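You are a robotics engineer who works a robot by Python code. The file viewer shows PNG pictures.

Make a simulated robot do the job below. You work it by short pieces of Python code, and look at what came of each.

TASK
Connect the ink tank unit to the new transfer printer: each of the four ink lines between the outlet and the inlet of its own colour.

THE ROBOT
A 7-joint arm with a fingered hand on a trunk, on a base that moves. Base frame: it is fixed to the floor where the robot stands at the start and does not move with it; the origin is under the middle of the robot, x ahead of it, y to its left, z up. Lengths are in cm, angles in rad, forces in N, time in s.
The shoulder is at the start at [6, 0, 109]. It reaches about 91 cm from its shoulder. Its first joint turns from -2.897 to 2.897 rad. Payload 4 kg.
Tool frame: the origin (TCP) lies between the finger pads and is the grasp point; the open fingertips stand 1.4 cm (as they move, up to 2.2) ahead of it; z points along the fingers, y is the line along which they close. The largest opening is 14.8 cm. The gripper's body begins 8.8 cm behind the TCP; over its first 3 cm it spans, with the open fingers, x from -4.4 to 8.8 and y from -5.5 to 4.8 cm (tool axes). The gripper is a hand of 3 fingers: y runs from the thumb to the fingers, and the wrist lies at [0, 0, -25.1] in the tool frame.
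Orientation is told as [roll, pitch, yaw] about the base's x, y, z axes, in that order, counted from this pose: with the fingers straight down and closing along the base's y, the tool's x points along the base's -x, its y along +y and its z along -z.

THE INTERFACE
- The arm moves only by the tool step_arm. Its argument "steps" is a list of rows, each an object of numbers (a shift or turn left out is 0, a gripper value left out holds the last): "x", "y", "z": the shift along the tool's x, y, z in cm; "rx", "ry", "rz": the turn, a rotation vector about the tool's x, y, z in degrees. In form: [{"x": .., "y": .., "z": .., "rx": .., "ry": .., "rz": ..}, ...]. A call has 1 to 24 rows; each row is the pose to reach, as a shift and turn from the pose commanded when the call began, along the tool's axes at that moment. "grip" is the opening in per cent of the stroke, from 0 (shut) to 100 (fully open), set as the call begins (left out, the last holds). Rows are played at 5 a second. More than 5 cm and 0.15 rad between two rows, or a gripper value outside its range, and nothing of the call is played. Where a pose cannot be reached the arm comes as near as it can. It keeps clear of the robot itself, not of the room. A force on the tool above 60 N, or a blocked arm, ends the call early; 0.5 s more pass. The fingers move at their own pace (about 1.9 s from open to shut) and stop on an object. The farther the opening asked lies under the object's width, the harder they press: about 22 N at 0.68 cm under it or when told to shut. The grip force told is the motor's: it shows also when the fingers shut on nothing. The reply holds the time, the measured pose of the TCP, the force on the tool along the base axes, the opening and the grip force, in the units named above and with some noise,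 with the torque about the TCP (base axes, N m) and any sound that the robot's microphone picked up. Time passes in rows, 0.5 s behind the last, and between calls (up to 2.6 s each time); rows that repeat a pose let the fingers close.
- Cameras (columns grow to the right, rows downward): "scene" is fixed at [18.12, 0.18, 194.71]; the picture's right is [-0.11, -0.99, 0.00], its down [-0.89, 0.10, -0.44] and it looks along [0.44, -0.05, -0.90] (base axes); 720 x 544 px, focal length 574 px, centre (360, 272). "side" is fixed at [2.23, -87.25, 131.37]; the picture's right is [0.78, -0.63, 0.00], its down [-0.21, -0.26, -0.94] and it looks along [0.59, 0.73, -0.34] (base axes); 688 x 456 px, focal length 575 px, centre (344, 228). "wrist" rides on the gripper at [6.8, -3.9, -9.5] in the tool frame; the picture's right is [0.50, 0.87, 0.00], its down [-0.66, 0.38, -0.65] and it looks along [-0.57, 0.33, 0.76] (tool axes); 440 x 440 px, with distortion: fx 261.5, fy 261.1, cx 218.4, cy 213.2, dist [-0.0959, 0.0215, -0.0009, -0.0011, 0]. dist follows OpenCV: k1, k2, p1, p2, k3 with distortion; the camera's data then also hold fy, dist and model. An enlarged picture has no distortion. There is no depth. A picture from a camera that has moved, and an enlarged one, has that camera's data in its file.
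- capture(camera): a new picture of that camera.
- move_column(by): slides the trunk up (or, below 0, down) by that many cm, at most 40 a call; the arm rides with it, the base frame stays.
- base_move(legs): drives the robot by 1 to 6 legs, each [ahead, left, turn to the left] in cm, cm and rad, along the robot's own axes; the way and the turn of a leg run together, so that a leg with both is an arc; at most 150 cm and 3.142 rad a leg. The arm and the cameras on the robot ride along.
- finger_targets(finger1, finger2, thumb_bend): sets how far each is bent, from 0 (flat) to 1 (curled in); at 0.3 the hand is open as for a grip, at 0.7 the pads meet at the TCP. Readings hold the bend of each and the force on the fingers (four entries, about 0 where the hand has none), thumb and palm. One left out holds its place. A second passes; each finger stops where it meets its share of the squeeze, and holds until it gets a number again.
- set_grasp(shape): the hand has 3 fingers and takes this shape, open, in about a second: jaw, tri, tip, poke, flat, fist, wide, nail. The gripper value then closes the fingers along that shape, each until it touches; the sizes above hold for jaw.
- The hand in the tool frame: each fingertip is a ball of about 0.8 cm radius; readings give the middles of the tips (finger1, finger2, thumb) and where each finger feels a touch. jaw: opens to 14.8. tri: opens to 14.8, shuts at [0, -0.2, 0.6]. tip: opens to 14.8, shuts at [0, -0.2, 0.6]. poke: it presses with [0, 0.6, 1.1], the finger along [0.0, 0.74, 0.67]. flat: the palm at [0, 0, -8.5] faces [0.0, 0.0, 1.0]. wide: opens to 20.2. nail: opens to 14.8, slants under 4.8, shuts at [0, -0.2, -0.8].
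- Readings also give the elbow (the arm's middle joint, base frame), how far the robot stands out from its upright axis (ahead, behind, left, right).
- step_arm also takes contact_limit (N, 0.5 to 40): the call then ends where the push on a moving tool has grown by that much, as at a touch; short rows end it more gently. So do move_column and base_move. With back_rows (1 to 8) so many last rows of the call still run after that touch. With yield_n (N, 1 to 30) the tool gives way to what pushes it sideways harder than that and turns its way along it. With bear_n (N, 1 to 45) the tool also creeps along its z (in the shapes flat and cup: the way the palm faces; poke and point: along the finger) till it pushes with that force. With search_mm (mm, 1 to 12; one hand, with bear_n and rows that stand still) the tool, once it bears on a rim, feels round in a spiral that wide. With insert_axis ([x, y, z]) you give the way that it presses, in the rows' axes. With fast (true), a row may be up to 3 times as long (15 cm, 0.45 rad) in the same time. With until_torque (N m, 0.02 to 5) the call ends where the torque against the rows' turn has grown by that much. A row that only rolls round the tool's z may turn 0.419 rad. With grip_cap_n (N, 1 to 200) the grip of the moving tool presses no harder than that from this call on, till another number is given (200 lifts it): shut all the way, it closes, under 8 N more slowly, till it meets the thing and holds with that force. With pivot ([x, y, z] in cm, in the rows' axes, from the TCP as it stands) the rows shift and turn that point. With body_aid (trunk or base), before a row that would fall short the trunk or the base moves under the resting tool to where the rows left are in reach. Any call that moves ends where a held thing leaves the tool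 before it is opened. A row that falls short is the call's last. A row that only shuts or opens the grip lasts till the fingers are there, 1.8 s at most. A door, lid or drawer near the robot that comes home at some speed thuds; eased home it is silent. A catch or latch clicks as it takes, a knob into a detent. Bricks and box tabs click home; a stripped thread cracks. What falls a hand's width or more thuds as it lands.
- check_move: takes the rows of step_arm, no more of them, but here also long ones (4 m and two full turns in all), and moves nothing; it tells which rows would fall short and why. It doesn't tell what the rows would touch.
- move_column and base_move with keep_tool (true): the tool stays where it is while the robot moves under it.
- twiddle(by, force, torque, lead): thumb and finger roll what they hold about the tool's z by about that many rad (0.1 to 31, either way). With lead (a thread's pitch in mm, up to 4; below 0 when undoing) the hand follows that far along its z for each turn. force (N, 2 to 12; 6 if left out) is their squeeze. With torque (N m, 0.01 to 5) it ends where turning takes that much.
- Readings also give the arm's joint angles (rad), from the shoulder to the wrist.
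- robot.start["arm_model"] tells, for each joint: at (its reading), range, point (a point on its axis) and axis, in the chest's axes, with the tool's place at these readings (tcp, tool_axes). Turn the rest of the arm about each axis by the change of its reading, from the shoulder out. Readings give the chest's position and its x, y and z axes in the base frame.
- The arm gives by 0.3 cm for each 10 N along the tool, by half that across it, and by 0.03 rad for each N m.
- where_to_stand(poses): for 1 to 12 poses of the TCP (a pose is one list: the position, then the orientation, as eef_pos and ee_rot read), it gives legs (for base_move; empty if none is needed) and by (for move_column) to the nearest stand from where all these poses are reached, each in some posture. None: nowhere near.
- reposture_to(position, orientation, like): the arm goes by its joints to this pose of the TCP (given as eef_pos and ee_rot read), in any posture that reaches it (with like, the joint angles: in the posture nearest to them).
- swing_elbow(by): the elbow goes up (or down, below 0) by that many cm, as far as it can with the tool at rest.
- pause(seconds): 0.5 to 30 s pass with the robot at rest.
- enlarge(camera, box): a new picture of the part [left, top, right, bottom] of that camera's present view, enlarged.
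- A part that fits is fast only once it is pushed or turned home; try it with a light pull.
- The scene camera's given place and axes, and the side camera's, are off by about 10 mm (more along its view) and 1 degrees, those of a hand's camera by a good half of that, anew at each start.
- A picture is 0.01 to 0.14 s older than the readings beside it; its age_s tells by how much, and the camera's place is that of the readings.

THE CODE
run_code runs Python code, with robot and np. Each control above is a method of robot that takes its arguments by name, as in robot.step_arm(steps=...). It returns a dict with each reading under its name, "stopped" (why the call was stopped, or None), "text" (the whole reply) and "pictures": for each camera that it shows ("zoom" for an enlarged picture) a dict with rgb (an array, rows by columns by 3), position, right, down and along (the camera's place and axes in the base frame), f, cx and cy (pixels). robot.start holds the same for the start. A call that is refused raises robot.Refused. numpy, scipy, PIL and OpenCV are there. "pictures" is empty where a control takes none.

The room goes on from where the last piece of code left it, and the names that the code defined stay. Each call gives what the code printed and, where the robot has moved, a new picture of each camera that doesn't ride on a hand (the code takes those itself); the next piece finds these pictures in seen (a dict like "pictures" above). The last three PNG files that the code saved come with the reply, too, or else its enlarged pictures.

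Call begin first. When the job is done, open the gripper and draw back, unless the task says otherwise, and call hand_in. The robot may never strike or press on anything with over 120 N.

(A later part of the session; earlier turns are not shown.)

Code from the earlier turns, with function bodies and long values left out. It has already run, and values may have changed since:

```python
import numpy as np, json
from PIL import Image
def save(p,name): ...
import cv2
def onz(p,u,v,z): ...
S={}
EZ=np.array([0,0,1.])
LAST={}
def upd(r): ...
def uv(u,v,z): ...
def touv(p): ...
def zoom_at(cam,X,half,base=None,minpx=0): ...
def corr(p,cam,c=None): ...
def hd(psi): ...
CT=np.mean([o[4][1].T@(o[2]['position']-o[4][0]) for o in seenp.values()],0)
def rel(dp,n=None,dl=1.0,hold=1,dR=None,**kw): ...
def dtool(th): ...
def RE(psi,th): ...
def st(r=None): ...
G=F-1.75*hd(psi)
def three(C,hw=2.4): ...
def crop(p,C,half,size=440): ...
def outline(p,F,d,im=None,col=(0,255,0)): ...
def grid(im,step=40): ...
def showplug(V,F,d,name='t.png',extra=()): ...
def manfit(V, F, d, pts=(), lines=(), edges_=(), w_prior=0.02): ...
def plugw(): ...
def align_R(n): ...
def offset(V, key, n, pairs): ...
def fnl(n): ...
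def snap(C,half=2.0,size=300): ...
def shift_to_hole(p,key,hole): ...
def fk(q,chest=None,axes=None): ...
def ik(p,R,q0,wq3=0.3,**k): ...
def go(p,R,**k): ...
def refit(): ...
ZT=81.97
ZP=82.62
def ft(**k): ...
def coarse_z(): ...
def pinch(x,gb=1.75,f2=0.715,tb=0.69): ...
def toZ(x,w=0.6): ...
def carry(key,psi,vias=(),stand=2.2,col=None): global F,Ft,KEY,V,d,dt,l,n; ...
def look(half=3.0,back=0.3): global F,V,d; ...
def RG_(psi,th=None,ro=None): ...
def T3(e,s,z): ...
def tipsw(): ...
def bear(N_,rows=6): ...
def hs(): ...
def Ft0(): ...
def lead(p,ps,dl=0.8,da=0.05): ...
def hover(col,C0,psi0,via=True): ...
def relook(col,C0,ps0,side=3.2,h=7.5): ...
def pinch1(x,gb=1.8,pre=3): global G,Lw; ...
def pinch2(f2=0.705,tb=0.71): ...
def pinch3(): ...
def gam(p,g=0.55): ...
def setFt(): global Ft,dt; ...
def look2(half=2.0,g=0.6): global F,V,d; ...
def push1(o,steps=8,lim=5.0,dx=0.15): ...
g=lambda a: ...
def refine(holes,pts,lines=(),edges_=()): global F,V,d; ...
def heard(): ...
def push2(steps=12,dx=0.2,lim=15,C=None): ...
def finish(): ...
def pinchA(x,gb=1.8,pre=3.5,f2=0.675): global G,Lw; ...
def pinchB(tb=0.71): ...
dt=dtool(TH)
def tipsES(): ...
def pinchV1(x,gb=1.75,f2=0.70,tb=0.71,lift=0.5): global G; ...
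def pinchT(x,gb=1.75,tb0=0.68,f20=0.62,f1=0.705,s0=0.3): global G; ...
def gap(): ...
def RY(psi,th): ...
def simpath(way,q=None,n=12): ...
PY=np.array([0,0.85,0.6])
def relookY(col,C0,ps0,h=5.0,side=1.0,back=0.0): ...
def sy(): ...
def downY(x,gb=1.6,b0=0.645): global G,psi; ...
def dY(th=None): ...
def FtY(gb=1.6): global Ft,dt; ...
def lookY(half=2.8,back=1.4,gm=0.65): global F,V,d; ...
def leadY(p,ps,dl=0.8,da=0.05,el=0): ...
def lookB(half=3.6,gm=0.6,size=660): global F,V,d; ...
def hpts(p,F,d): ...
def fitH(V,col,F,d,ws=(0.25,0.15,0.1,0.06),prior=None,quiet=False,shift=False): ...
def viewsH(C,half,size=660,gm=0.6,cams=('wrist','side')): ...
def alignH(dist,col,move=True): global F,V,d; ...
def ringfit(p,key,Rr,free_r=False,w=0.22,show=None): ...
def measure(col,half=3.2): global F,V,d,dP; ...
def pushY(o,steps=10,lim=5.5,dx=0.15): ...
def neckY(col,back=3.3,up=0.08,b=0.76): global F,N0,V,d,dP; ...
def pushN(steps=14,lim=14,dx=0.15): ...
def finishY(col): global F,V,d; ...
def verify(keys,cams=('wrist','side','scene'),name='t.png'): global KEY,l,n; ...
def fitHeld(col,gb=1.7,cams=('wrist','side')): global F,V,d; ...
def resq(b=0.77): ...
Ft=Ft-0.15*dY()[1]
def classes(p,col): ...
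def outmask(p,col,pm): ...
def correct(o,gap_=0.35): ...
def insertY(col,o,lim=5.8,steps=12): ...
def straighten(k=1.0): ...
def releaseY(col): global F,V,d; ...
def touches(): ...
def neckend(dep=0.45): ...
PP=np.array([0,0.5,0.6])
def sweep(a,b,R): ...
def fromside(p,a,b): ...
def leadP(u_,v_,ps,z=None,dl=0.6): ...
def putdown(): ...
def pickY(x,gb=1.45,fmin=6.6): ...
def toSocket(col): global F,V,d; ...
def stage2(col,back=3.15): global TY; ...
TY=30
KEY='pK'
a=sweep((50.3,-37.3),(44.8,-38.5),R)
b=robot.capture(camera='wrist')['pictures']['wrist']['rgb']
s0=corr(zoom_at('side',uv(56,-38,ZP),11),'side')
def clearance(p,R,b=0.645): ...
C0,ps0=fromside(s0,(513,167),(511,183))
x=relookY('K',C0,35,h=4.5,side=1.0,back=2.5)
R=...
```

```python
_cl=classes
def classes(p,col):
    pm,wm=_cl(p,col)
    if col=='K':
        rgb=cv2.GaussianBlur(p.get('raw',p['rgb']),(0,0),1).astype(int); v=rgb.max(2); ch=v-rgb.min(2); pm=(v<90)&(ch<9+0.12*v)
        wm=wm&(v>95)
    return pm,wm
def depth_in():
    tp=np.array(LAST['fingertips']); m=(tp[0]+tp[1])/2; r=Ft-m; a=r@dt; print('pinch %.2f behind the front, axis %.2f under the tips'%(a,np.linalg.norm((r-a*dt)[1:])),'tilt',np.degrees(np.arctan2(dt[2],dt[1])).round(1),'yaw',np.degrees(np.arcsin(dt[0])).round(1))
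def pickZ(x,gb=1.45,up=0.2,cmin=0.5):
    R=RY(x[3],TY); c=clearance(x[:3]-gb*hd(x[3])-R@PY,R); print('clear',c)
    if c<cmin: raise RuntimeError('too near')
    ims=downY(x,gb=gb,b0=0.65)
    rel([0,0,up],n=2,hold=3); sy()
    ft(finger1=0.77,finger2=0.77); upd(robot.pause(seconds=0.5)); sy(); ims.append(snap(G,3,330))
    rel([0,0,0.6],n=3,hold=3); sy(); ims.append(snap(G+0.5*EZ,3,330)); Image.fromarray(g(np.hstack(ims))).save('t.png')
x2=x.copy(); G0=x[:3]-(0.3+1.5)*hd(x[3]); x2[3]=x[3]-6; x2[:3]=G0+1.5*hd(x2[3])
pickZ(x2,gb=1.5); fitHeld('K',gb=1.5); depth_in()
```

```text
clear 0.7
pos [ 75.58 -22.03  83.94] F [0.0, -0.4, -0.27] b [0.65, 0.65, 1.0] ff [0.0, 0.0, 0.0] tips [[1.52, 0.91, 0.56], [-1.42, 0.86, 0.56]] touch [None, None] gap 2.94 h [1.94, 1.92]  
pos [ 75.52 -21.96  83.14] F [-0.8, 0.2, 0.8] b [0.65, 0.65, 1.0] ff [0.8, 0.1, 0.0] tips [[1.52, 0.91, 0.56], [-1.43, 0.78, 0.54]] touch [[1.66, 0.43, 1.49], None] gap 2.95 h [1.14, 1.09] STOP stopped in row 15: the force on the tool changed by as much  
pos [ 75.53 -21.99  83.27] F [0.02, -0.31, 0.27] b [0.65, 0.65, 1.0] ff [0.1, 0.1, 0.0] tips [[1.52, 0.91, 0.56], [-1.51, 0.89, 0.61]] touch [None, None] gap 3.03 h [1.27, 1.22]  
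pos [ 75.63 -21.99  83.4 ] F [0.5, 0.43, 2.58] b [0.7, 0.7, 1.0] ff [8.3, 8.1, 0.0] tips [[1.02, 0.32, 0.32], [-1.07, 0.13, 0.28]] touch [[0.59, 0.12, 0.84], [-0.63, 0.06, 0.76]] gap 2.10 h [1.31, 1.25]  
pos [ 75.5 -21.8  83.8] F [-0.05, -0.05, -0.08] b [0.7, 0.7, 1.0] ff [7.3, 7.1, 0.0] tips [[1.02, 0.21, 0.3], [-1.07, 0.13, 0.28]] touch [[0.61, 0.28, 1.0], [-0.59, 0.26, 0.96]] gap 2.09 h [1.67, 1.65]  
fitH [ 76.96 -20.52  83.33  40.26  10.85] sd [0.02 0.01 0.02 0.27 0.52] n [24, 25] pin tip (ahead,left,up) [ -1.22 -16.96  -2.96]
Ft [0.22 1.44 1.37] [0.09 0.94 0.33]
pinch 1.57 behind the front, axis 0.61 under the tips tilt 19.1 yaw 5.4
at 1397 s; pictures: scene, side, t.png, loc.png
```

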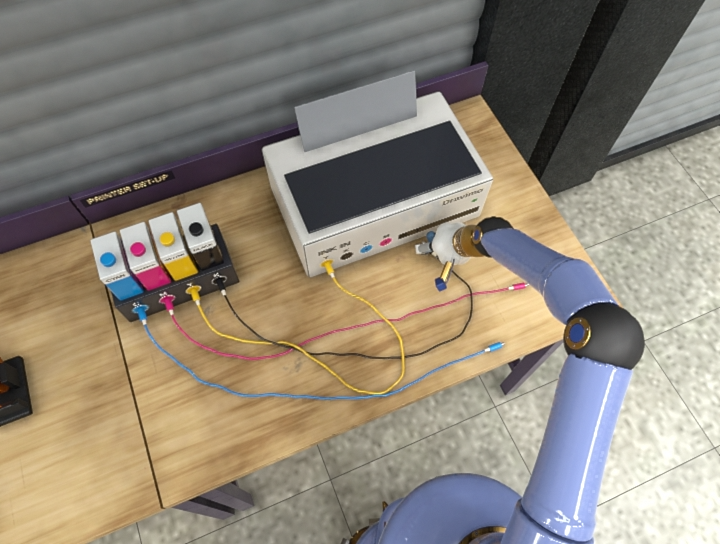

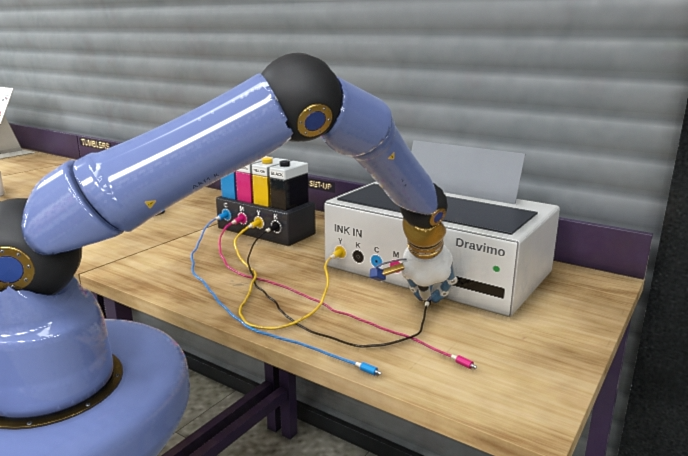

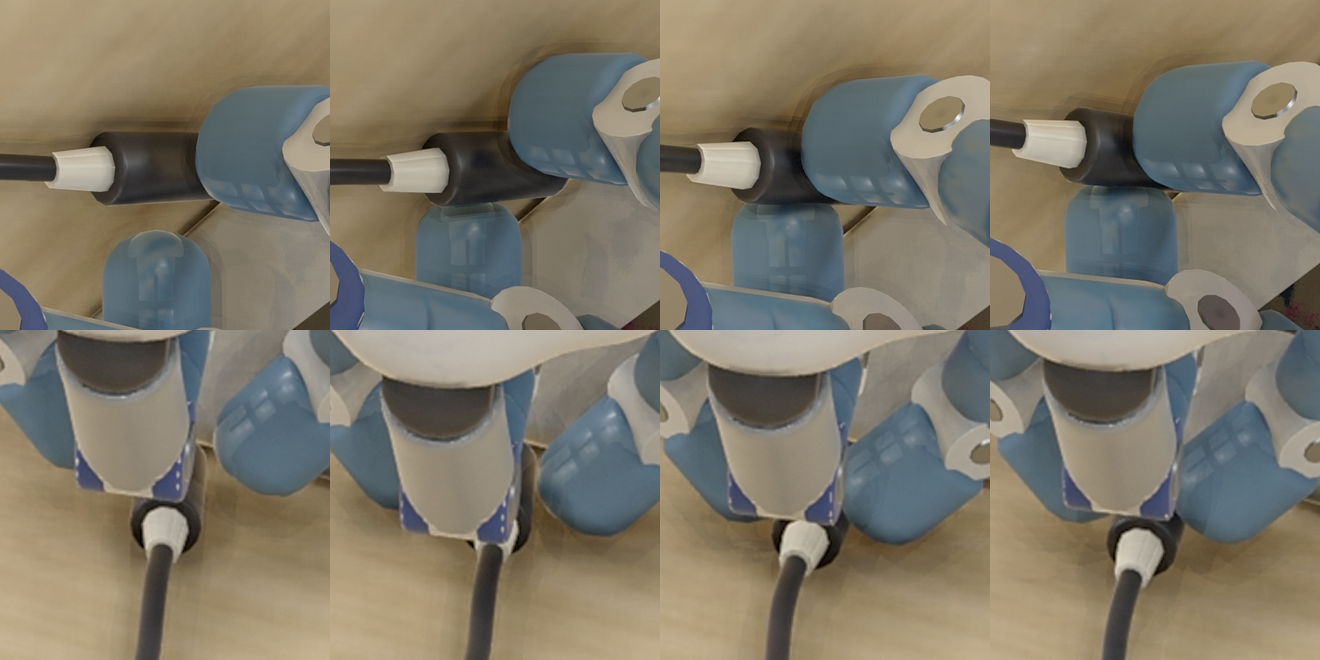

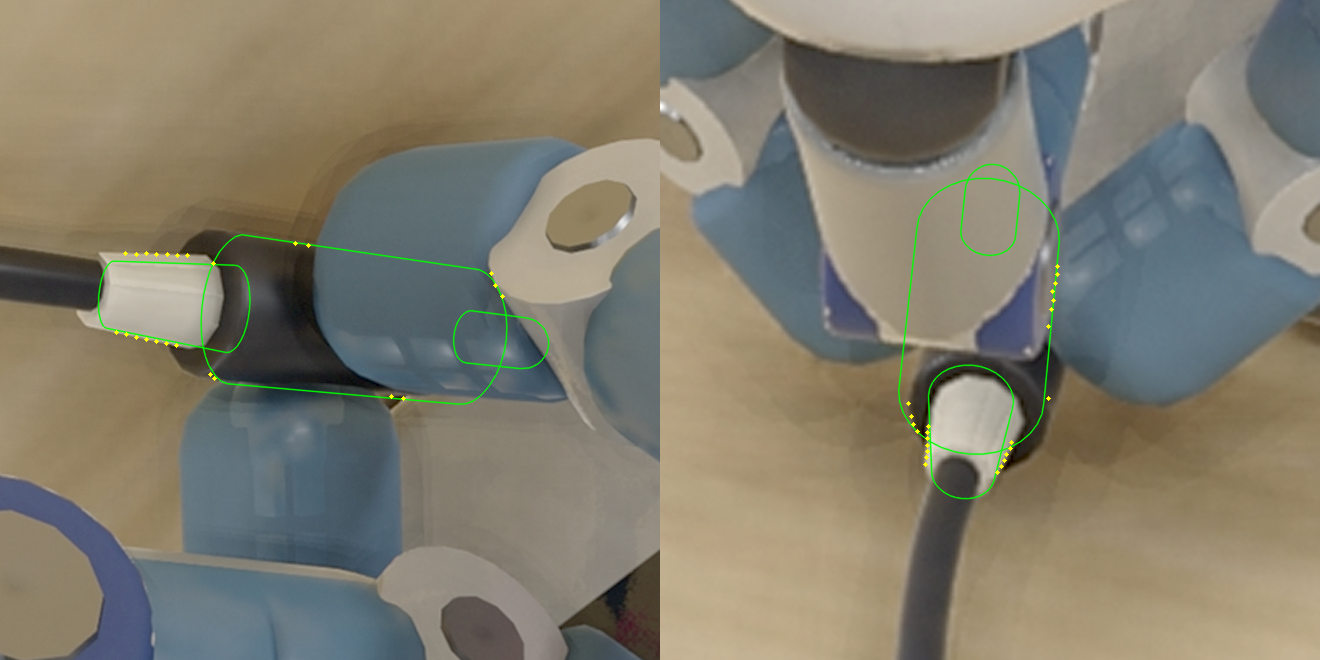

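```python
FtY(1.4); Ft=Ft-0.25*dY()[1]
leadP(66,-43,28,z=ZP+0.3,dl=0.5); leadP(63,-44,20,z=ZP+0.3,dl=0.5)
rel([0,0,-0.8],n=16,contact_limit=1.0); sy(); ft(finger1=0.64,finger2=0.64); upd(robot.pause(seconds=0.5)); sy(); rel([0,0,2.0],n=5); ft(finger1=0.62,finger2=0.62)
rel(1.5*EZ-1*hd(20),n=3); upd(robot.pause(seconds=0.5))
save(robot.capture(camera='wrist')['pictures']['wrist'],'w.png'); s0=corr(zoom_at('side',uv(63,-44,ZP),6),'side'); save(s0,'sd.png')
```

```text
pos [ 73.76 -24.26  83.83] F [0.3, -0.6, 0.1] b [0.71, 0.7, 1.0] ff [7.3, 7.1, 0.0] tips [[0.89, 0.12, 0.24], [-1.07, 0.13, 0.28]] touch [[0.56, 0.31, 1.01], [-0.66, 0.41, 0.98]] gap 1.96 h [1.72, 1.68]  
[0.499, 0.948, 0.499, 1.546, -0.143, 0.318, -0.635] 3.2
pos [ 71.01 -25.72  83.74] F [0.0, -1.1, -0.1] b [0.71, 0.7, 1.0] ff [7.5, 6.8, 0.1] tips [[0.89, 0.12, 0.24], [-0.95, 0.31, 0.3]] touch [[0.59, 0.19, 0.99], [-0.42, 0.33, 0.91]] gap 1.85 h [1.62, 1.67]  
[0.478, 0.85, 0.415, 1.721, -0.096, 0.168, -0.524] 6.6
pos [ 70.96 -25.8   83.67] F [0.5, -0.5, 0.1] b [0.71, 0.7, 1.0] ff [7.5, 7.2, 0.0] tips [[0.93, 0.01, 0.27], [-0.93, 0.4, 0.31]] touch [[0.57, 0.21, 1.02], [-0.48, 0.35, 0.96]] gap 1.90 h [1.47, 1.64] STOP stopped in row 4: the force on the tool changed by as much a 
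pos [ 70.98 -25.82  83.65] F [0.25, -0.01, -0.32] b [0.64, 0.64, 1.0] ff [0.1, 0.0, 0.0] tips [[1.59, 1.03, 0.65], [-1.72, 0.95, 0.57]] touch [None, None] gap 3.31 h [1.64, 1.67]
at 1407 s; pictures: scene, side, w.png, sd.png
```

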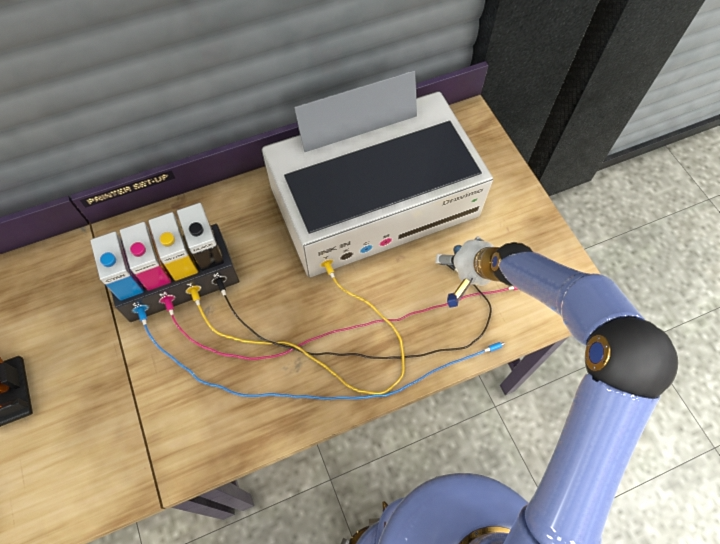

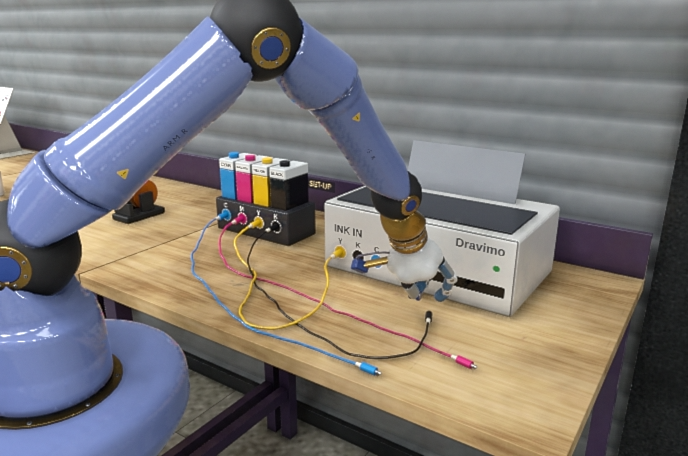

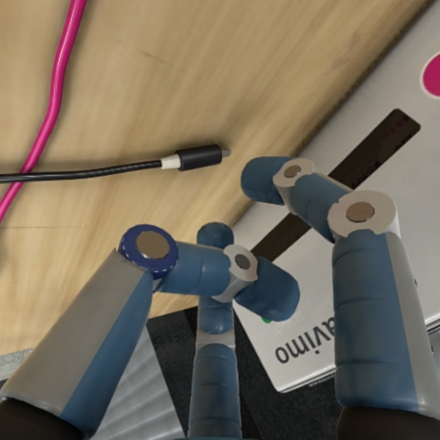

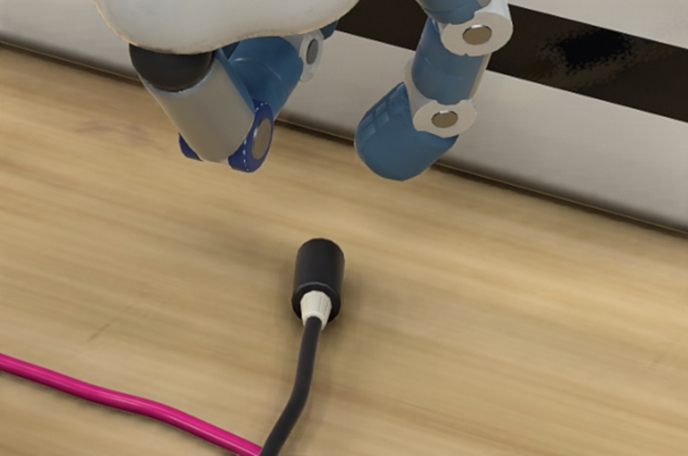

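```python
import inspect
C0,ps0=fromside(s0,(320,255),(316,299))
x=relookY('K',C0,ps0,h=4.5,side=1,back=1.5)
print(x)
```

```text
[ 62.   -44.29  82.62] 40.8
plug K [ 72.57 -24.94  82.57  41.17   0.  ] iou 0.72 sd [0.03 0.01 0.03 0.2  0.  ]
front at [ 62.98 -43.75  82.62]
[ 72.52 -24.95  82.62  41.17   0.  ]
at 1409 s; pictures: scene, side, w.png, loc.png
```

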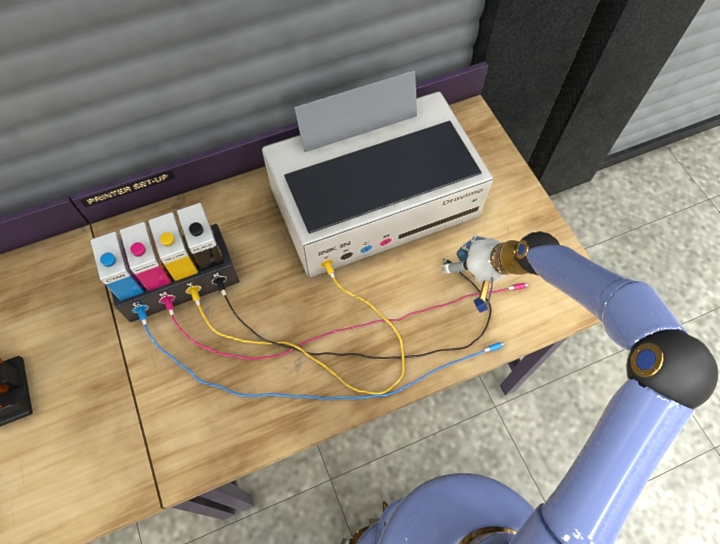

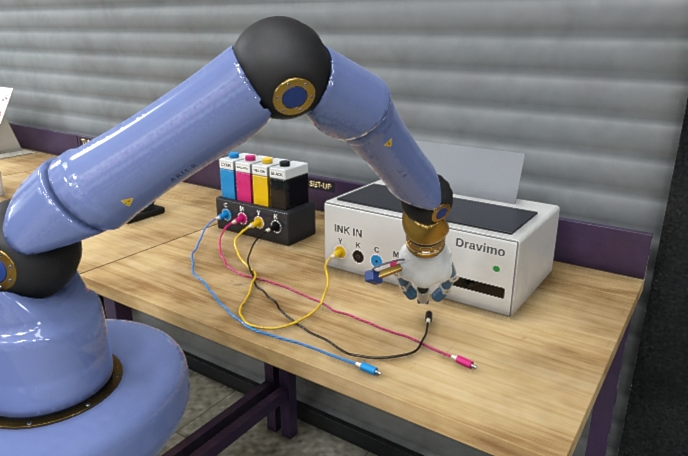

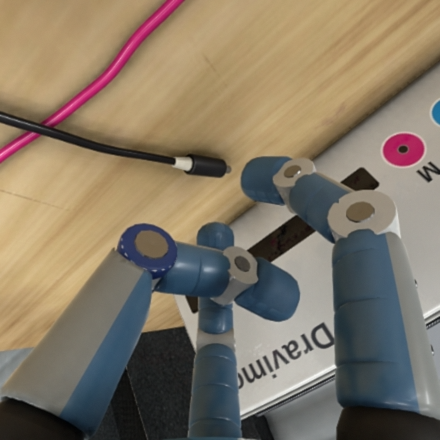

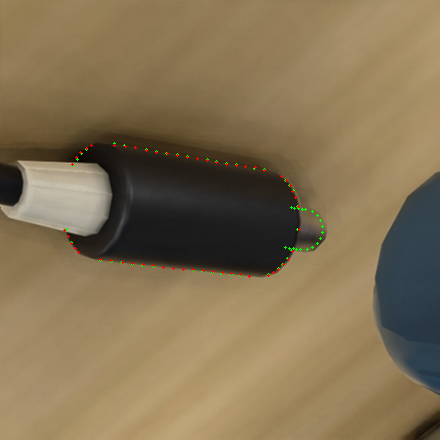

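```python
pickY(x,gb=1.45,fmin=6.0); print(LAST['finger forces'],LAST['fingertips'])
```

```text
clear 6.2
pos [ 70.62 -26.62  84.  ] F [0.01, -0.09, -0.05] b [0.64, 0.64, 1.0] ff [0.0, 0.1, 0.0] tips [[1.71, 0.98, 0.6], [-1.72, 0.96, 0.59]] touch [None, None] gap 3.43 h [1.99, 2.0]  
pos [ 70.79 -26.72  83.08] F [-0.4, -0.2, 1.1] b [0.64, 0.64, 1.0] ff [0.1, 0.5, 0.1] tips [[1.59, 1.1, 0.63], [-1.72, 0.96, 0.59]] touch [None, [-1.8, 0.47, 1.52]] gap 3.31 h [1.11, 1.08] STOP stopped in row 16: the force on the tool changed by as much  
pos [ 70.9  -26.54  83.48] F [-0.01, 0.22, 8.33] b [0.65, 0.68, 1.0] ff [11.0, 4.9, 0.0] tips [[1.21, 0.72, 0.95], [-0.96, 0.48, 0.68]] touch [[1.1, 0.42, 1.42], [-0.44, 0.46, 0.88]] gap 2.20 h [1.05, 1.16]  
pos [ 70.81 -26.64  83.53] F [0.69, 0.43, 2.16] b [0.66, 0.68, 1.0] ff [5.1, 4.4, 0.0] tips [[1.29, 0.46, 0.72], [-0.96, 0.48, 0.68]] touch [[0.93, 0.17, 1.23], [-0.45, 0.36, 0.87]] gap 2.25 h [1.16, 1.21]  
pos [ 70.8  -26.64  83.53] F [0.4, 0.6, 1.5] b [0.66, 0.68, 1.0] ff [4.6, 4.3, 0.1] tips [[1.29, 0.46, 0.72], [-0.96, 0.48, 0.68]] touch [[0.9, 0.21, 1.19], [-0.39, 0.44, 0.79]] gap 2.25 h [1.16, 1.21] STOP stopped in row 4: the force on the tool changed by as much a 
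pos [ 70.79 -26.65  83.58] F [0.0, 0.09, 2.83] b [0.67, 0.7, 1.0] ff [6.0, 6.9, 0.0] tips [[1.24, 0.28, 0.69], [-0.77, 0.22, 0.6]] touch [[0.85, 0.3, 0.93], [-0.35, 0.17, 0.75]] gap 2.01 h [1.15, 1.2]  
pos [ 70.76 -26.65  84.04] F [0.3, 0.05, 0.13] b [0.68, 0.7, 1.0] ff [5.3, 5.5, 0.1] tips [[1.14, 0.24, 0.64], [-0.77, 0.22, 0.6]] touch [[0.72, 0.2, 1.03], [-0.28, 0.2, 0.9]] gap 1.91 h [1.63, 1.66]  
pos [ 70.68 -26.54  83.75] F [0.4, -0.5, 0.5] b [0.68, 0.7, 1.0] ff [5.6, 5.6, 0.0] tips [[1.14, 0.24, 0.64], [-0.77, 0.22, 0.6]] touch [[0.71, 0.34, 1.11], [-0.29, 0.15, 0.9]] gap 1.91 h [1.34, 1.37] STOP stopped in row 8: the force on the tool changed by as much a 
pos [ 70.68 -26.53  83.74] F [-0.21, 0.17, -0.14] b [0.68, 0.7, 1.0] ff [6.4, 6.4, 0.0] tips [[1.11, 0.18, 0.65], [-0.85, 0.07, 0.45]] touch [[0.65, 0.31, 1.07], [-0.25, 0.17, 1.03]] gap 1.97 h [1.29, 1.42]  
pos [ 70.76 -26.66  84.27] F [-0.03, 0.16, 0.09] b [0.68, 0.7, 1.0] ff [6.3, 6.4, 0.0] tips [[1.11, 0.18, 0.65], [-0.85, 0.07, 0.45]] touch [[0.78, 0.31, 1.11], [-0.31, 0.2, 0.97]] gap 1.97 h [1.82, 1.95]  
[6.3, 6.4, 0.0, 0.1, 0.0, 0.1] [[1.11, 0.18, 0.65], [-0.85, 0.07, 0.45], [-0.02, 2.7, -4.22]]
at 1430 s; pictures: scene, side, t.png
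```

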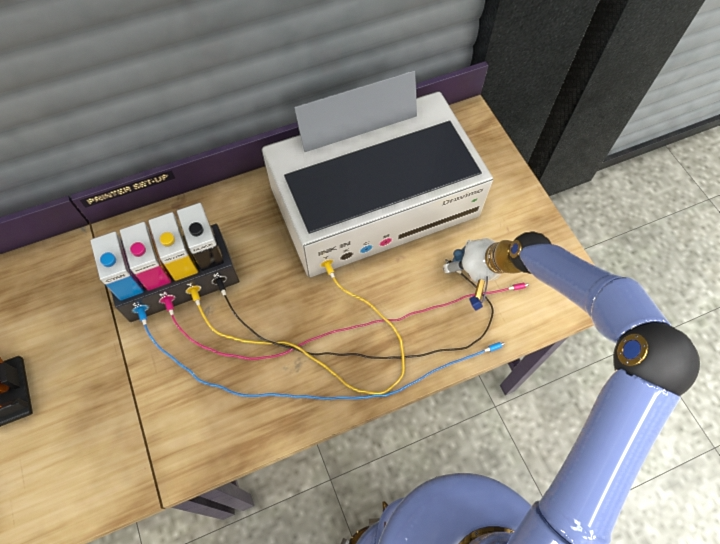

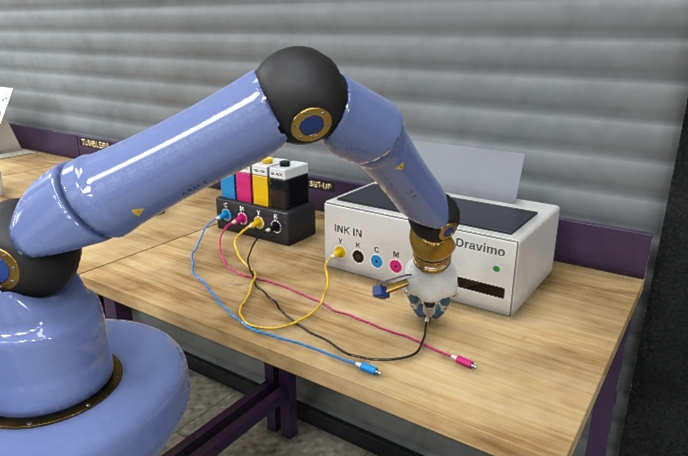

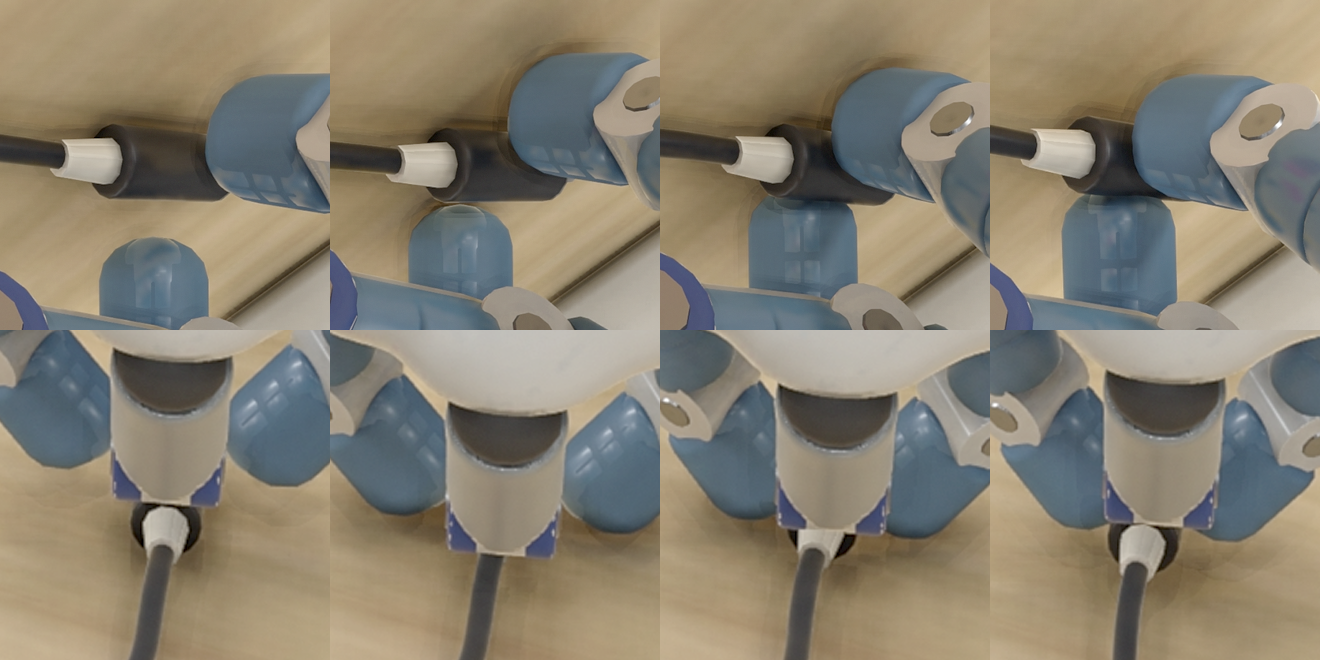

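```python
fitHeld('K',1.45); depth_in()
```

```text
fitH [ 72.01 -25.36  83.26  38.65   0.89] sd [0.04 0.02 0.04 0.7  0.76] n [31, 27] pin tip (ahead,left,up) [ -7.31 -20.22  -3.19]
Ft [0.16 1.06 1.77] [-0.04  0.87  0.48]
pinch 1.40 behind the front, axis 0.62 under the tips tilt 28.9 yaw -2.5
at 1430 s; pictures: loc.png
```

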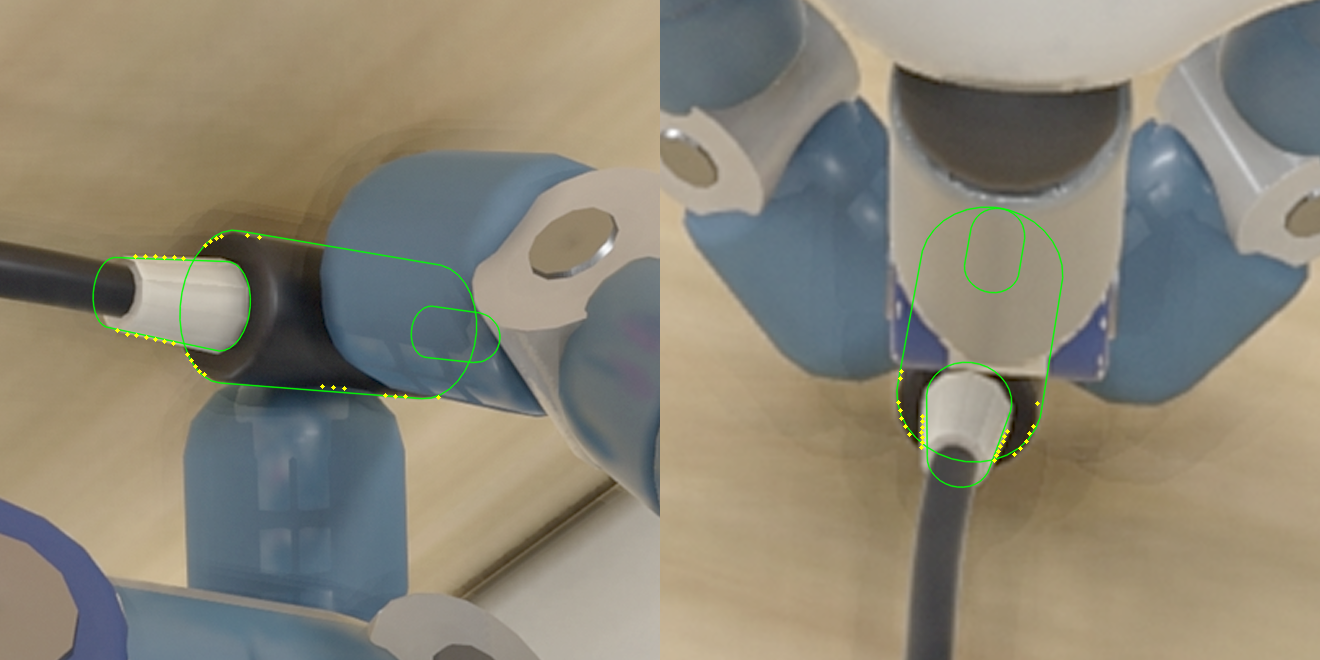

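```python
leadP(64.0,-41,40,z=ZP+0.6,dl=0.5)
leadP(64.5,-37,38,z=ZP+0.6,dl=0.5)
leadP(64.8,-33,32,z=ZP+0.7,dl=0.5)
upd(robot.pause(seconds=0.5)); F,d=plugw(); V=viewsH(F-1.3*d,3.0); F,d=fitH(V,'K',F,d,ws=(0.3,0.2,0.15,0.1,0.06)); setFt(); depth_in()
```

```text
pos [ 71.47 -23.29  84.24] F [0.8, 0.4, -1.0] b [0.68, 0.7, 1.0] ff [6.4, 6.4, 0.0] tips [[1.11, 0.18, 0.65], [-0.85, 0.07, 0.45]] touch [[0.7, 0.39, 1.17], [-0.19, 0.18, 1.04]] gap 1.97 h [1.79, 1.92]  
[0.632, 0.986, 0.658, 1.557, -0.218, 0.433, -0.867] 4.4
pos [ 71.02 -19.31  84.14] F [0.5, 0.2, -0.4] b [0.68, 0.7, 1.0] ff [6.4, 6.4, 0.0] tips [[1.11, 0.18, 0.65], [-0.85, 0.07, 0.45]] touch [[0.76, 0.29, 1.12], [-0.3, 0.18, 0.99]] gap 1.97 h [1.7, 1.81]  
[0.545, 0.942, 0.616, 1.63, -0.195, 0.342, -0.77] 4.1
pos [ 69.87 -15.32  84.37] F [-0.5, -0.5, -0.1] b [0.68, 0.7, 1.0] ff [6.5, 6.3, 0.0] tips [[1.11, 0.18, 0.65], [-0.85, 0.07, 0.45]] touch [[0.67, 0.33, 1.21], [-0.37, 0.11, 1.02]] gap 1.97 h [1.93, 2.04]  
[0.38, 0.853, 0.496, 1.73, -0.143, 0.211, -0.586] 4.1
fitH [ 71.38 -14.18  83.28  29.96   0.36] sd [0.01 0.01 0.01 0.2  0.25] n [26, 37] pin tip (ahead,left,up) [-4.72 -9.45 -3.18]
pinch 1.50 behind the front, axis 0.75 under the tips tilt 29.7 yaw -4.5
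at 1437 s; pictures: scene, side, loc.png
```

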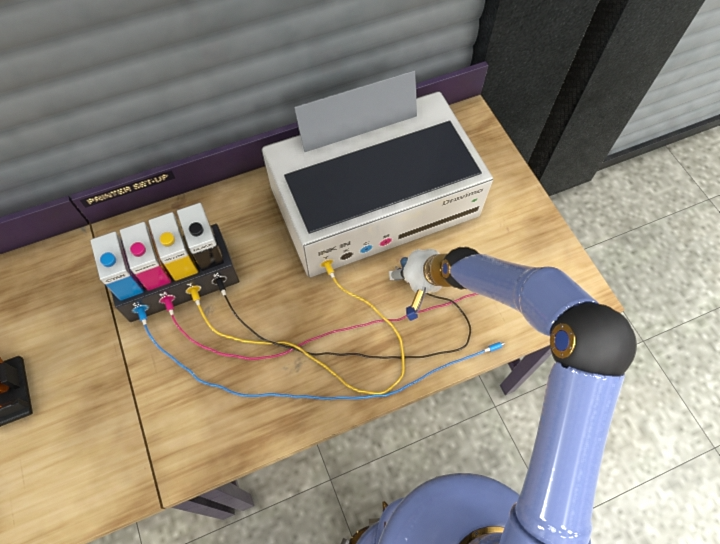

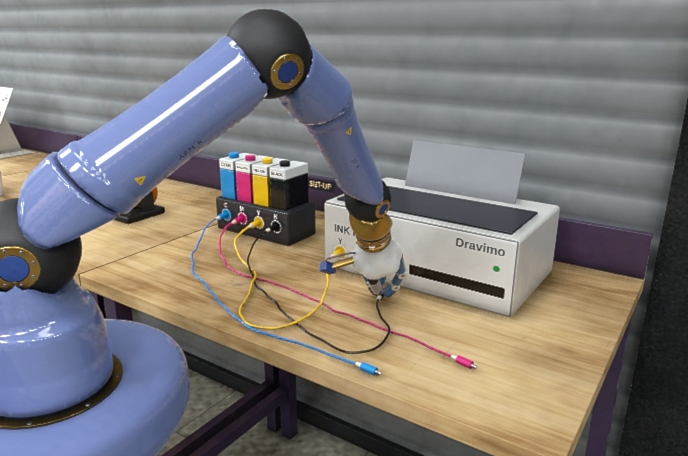

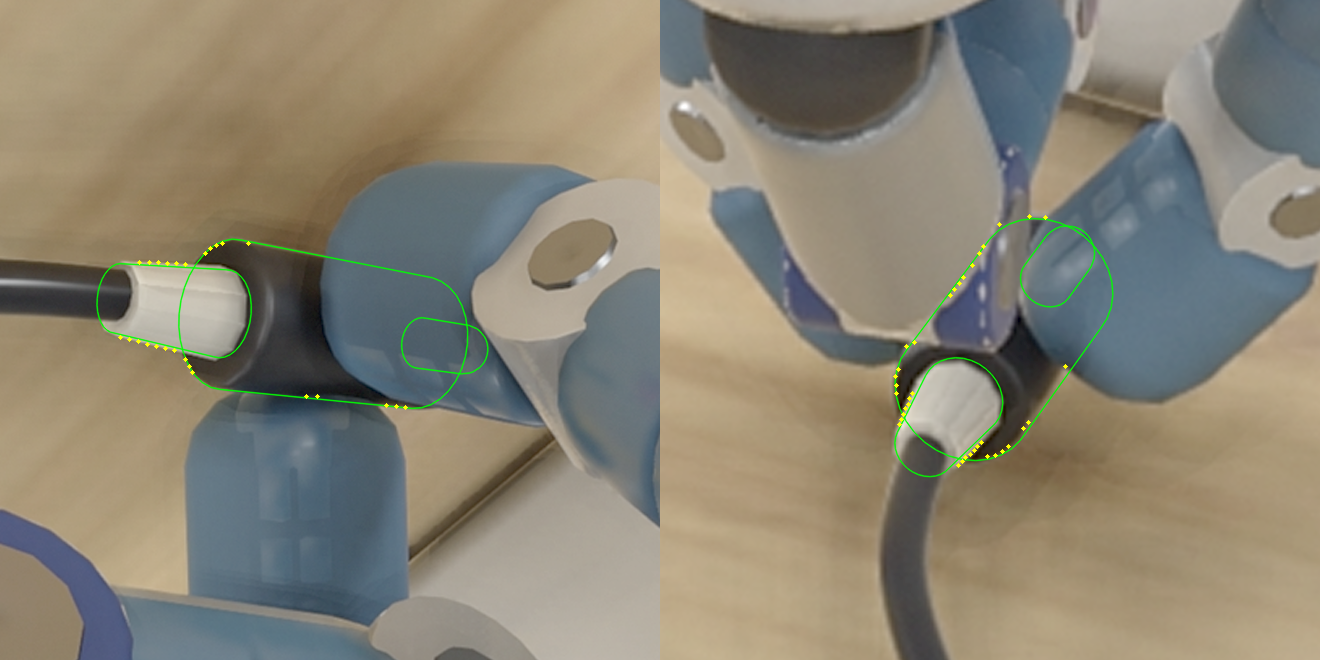

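```python
leadP(65.0,-28.5,32,z=ZP+0.45,dl=0.5)
rel([0,0,-0.9],n=18,contact_limit=3.5); sy()
upd(robot.pause(seconds=0.5)); sy()
F,d=plugw(); F[2]=ZP; V=viewsH(F-1.3*d,3.0); F,d=fitH(V,'K',F,d,ws=(0.3,0.2,0.15,0.1,0.06)); setFt(); depth_in()
```

```text
pos [ 68.8  -10.98  84.16] F [0.1, 0.7, 0.3] b [0.68, 0.7, 1.0] ff [6.5, 6.4, 0.0] tips [[1.11, 0.18, 0.65], [-0.85, 0.07, 0.45]] touch [[0.74, 0.29, 1.17], [-0.34, 0.18, 1.03]] gap 1.97 h [1.71, 1.84]  
[0.281, 0.834, 0.466, 1.761, -0.136, 0.175, -0.541] 3.9
pos [ 68.96 -10.95  83.72] F [0.0, 0.0, 1.2] b [0.68, 0.7, 1.0] ff [7.7, 7.3, 0.0] tips [[1.11, 0.18, 0.65], [-0.85, 0.07, 0.45]] touch [[0.68, 0.31, 1.15], [-0.44, 0.24, 0.98]] gap 1.97 h [1.28, 1.39] STOP stopped in row 15: the force on the tool changed by as much  
pos [ 68.95 -10.95  83.72] F [0.18, 0.01, 1.41] b [0.68, 0.7, 1.0] ff [7.7, 7.2, 0.0] tips [[1.11, 0.18, 0.65], [-0.85, 0.07, 0.45]] touch [[0.62, 0.31, 1.2], [-0.41, 0.19, 0.98]] gap 1.97 h [1.28, 1.39]  
fitH [70.39 -9.8  82.61 32.81 -0.76] sd [0.01 0.01 0.02 0.25 0.29] n [28, 17] pin tip (ahead,left,up) [-4.44 -4.92 -3.87]
pinch 1.47 behind the front, axis 0.68 under the tips tilt 30.7 yaw -3.7
at 1443 s; pictures: scene, side, loc.png
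```

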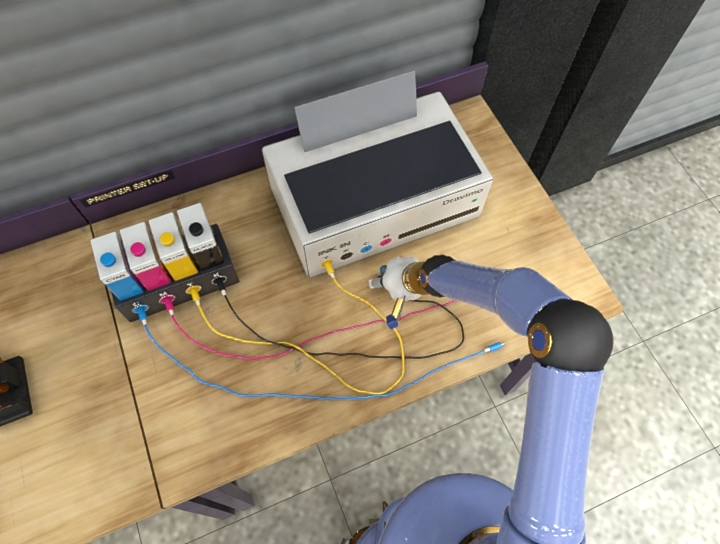

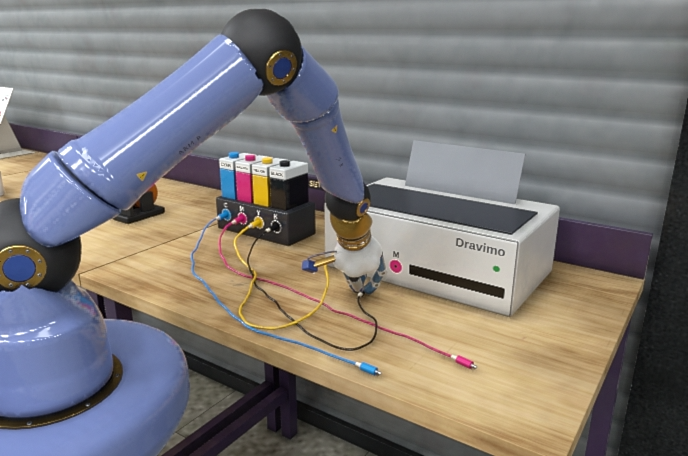

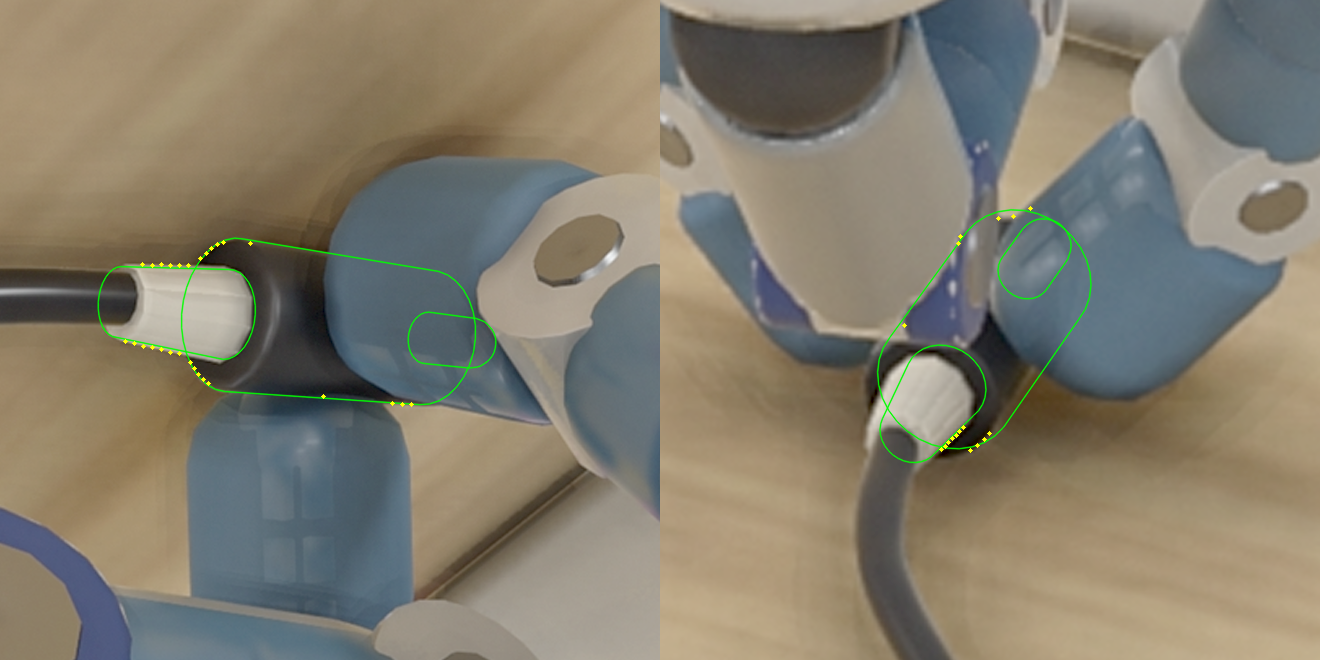

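```python
rel([0,0,-0.2],n=4,hold=3,contact_limit=6); sy()
rel([0,0,0.8],n=4,hold=3); sy()
```

```text
pos [ 68.79 -10.95  83.72] F [-0.12, -0.18, 2.77] b [0.68, 0.7, 1.0] ff [7.9, 7.8, 0.0] tips [[1.11, 0.18, 0.65], [-0.74, 0.26, 0.51]] touch [[0.71, 0.32, 1.19], [-0.33, 0.26, 1.03]] gap 1.86 h [1.28, 1.44]  
pos [ 68.81 -10.96  84.12] F [-0.03, 0.24, 0.23] b [0.68, 0.7, 1.0] ff [7.0, 6.6, 0.0] tips [[1.11, 0.18, 0.65], [-0.78, 0.14, 0.58]] touch [[0.7, 0.32, 1.17], [-0.41, 0.17, 1.04]] gap 1.89 h [1.68, 1.72]
at 1446 s; pictures: scene, side
```

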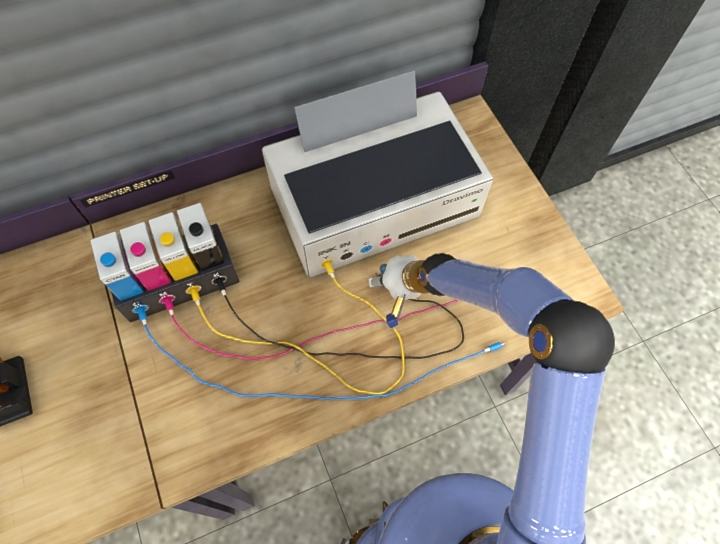

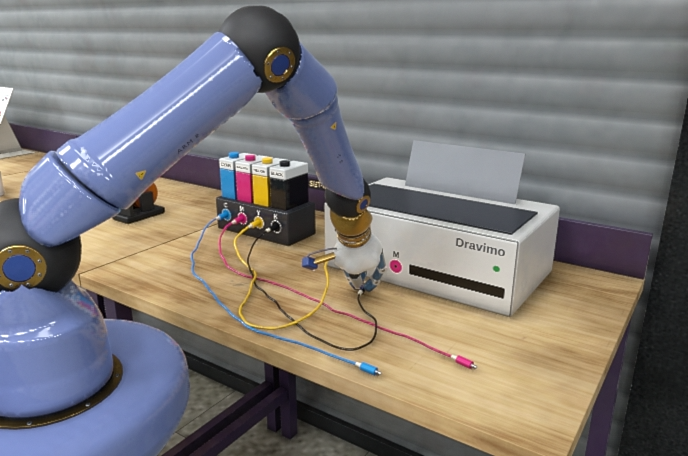

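```python
leadP(65.2,-28,17,z=ZP+0.6,dl=0.5)
if min(LAST['finger forces'][:2])>5.8:
    leadP(65.5,-27,17,z=S[KEY][2],dl=0.5)
    toSocket('K'); depth_in()
```

```text
pos [68.75 -9.97 84.43] F [0.4, 0.5, -0.2] b [0.68, 0.7, 1.0] ff [6.6, 6.3, 0.1] tips [[1.11, 0.18, 0.65], [-0.78, 0.14, 0.58]] touch [[0.64, 0.4, 1.29], [-0.4, 0.12, 1.05]] gap 1.89 h [1.98, 2.03]  
[-0.031, 0.749, 0.168, 1.822, 0.019, 0.061, -0.257] 4.5
pos [68.69 -8.65 87.57] F [-0.4, 0.3, 0.4] b [0.68, 0.7, 1.0] ff [6.6, 6.2, 0.1] tips [[1.11, 0.18, 0.65], [-0.78, 0.14, 0.58]] touch [[0.72, 0.39, 1.24], [-0.44, 0.21, 1.09]] gap 1.89 h [5.12, 5.17]  
[-0.072, 0.682, 0.148, 1.812, 0.031, 0.141, -0.23] 4.2
pos [68.12 -5.35 87.64] F [0.0, -0.3, -0.5] b [0.68, 0.7, 1.0] ff [6.6, 6.2, 0.0] tips [[1.11, 0.18, 0.65], [-0.78, 0.14, 0.58]] touch [[0.72, 0.35, 1.34], [-0.4, 0.16, 1.11]] gap 1.89 h [5.21, 5.23]  
[-0.194, 0.682, 0.084, 1.803, 0.056, 0.138, -0.159] 3.7
fitH [69.77 -4.65 86.56 16.49  3.06] sd [0.02 0.01 0.01 0.28 0.28] n [20, 24] pin tip (ahead,left,up) [-3.55 -0.06  0.15]
Ft [0.12 1.01 1.84] tilt 26.8 yaw -3.7
pinch 1.31 behind the front, axis 0.71 under the tips tilt 26.8 yaw -3.7
at 1452 s; pictures: scene, side, loc.png
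```

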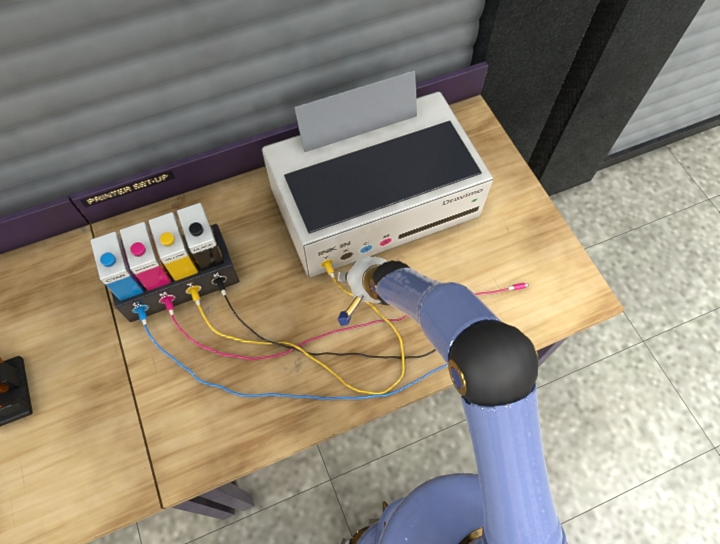

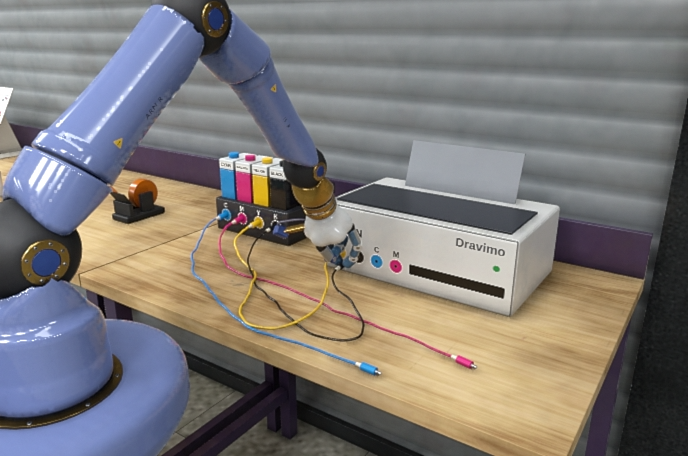

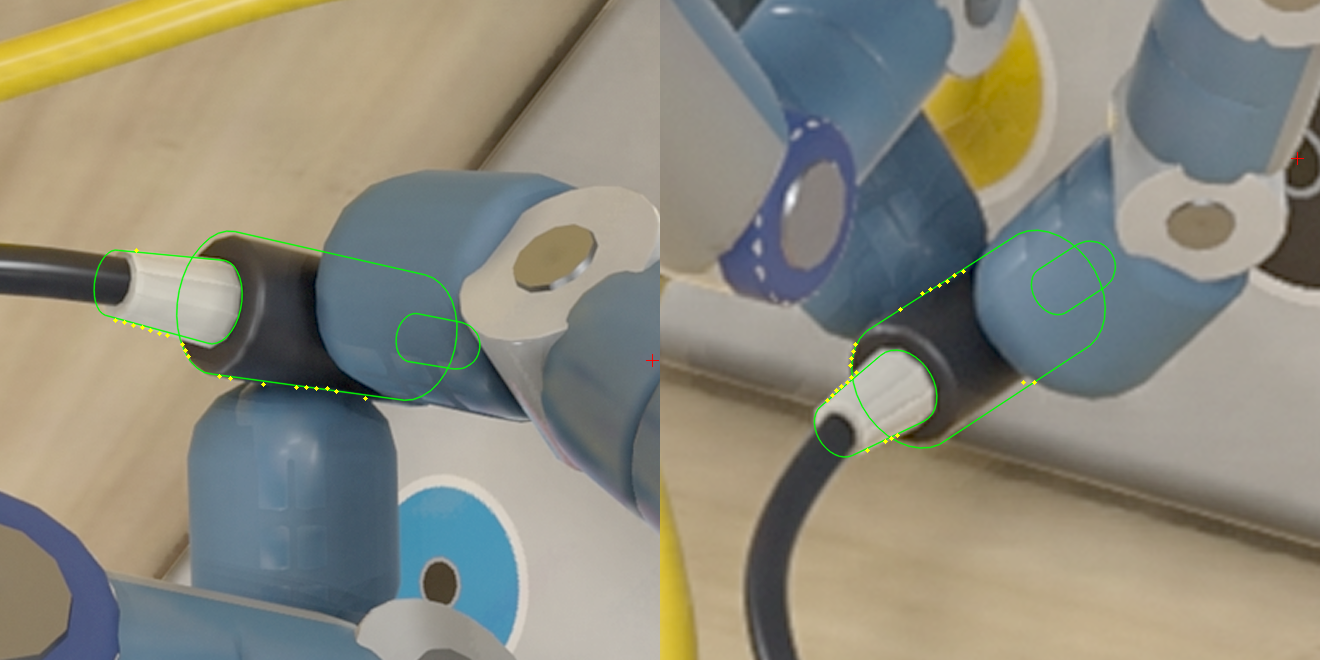

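```python
alignH(0.9,'K'); setFt(); o=measure('K'); print(o, Ft, dt)
```

```text
pos [70.69 -4.44 87.55] F [0.28, 0.28, -0.01] b [0.68, 0.7, 1.0] ff [6.5, 6.2, 0.0] tips [[1.11, 0.18, 0.65], [-0.78, 0.14, 0.58]] touch [[0.71, 0.4, 1.25], [-0.32, 0.13, 1.03]] gap 1.89 h [5.09, 5.12]  
fitH [72.38 -3.76 86.36 15.64  0.86] sd [0.02 0.01 0.02 0.31 0.3 ] n [31, 29] pin tip (ahead,left,up) [-0.79  0.04 -0.09]
ring: too few
ring pK [-0. -0.  0.] 19
fitH [72.41 -3.73 86.39 15.89  1.56] sd [0.02 0.02 0.02 0.32 0.32] n [23, 36] pin tip (ahead,left,up) [-0.75  0.06 -0.04]
[-0.75  0.06 -0.04] [0.07 1.13 1.88] [-0.07  0.9   0.43]
at 1454 s; pictures: scene, side, loc.png
```

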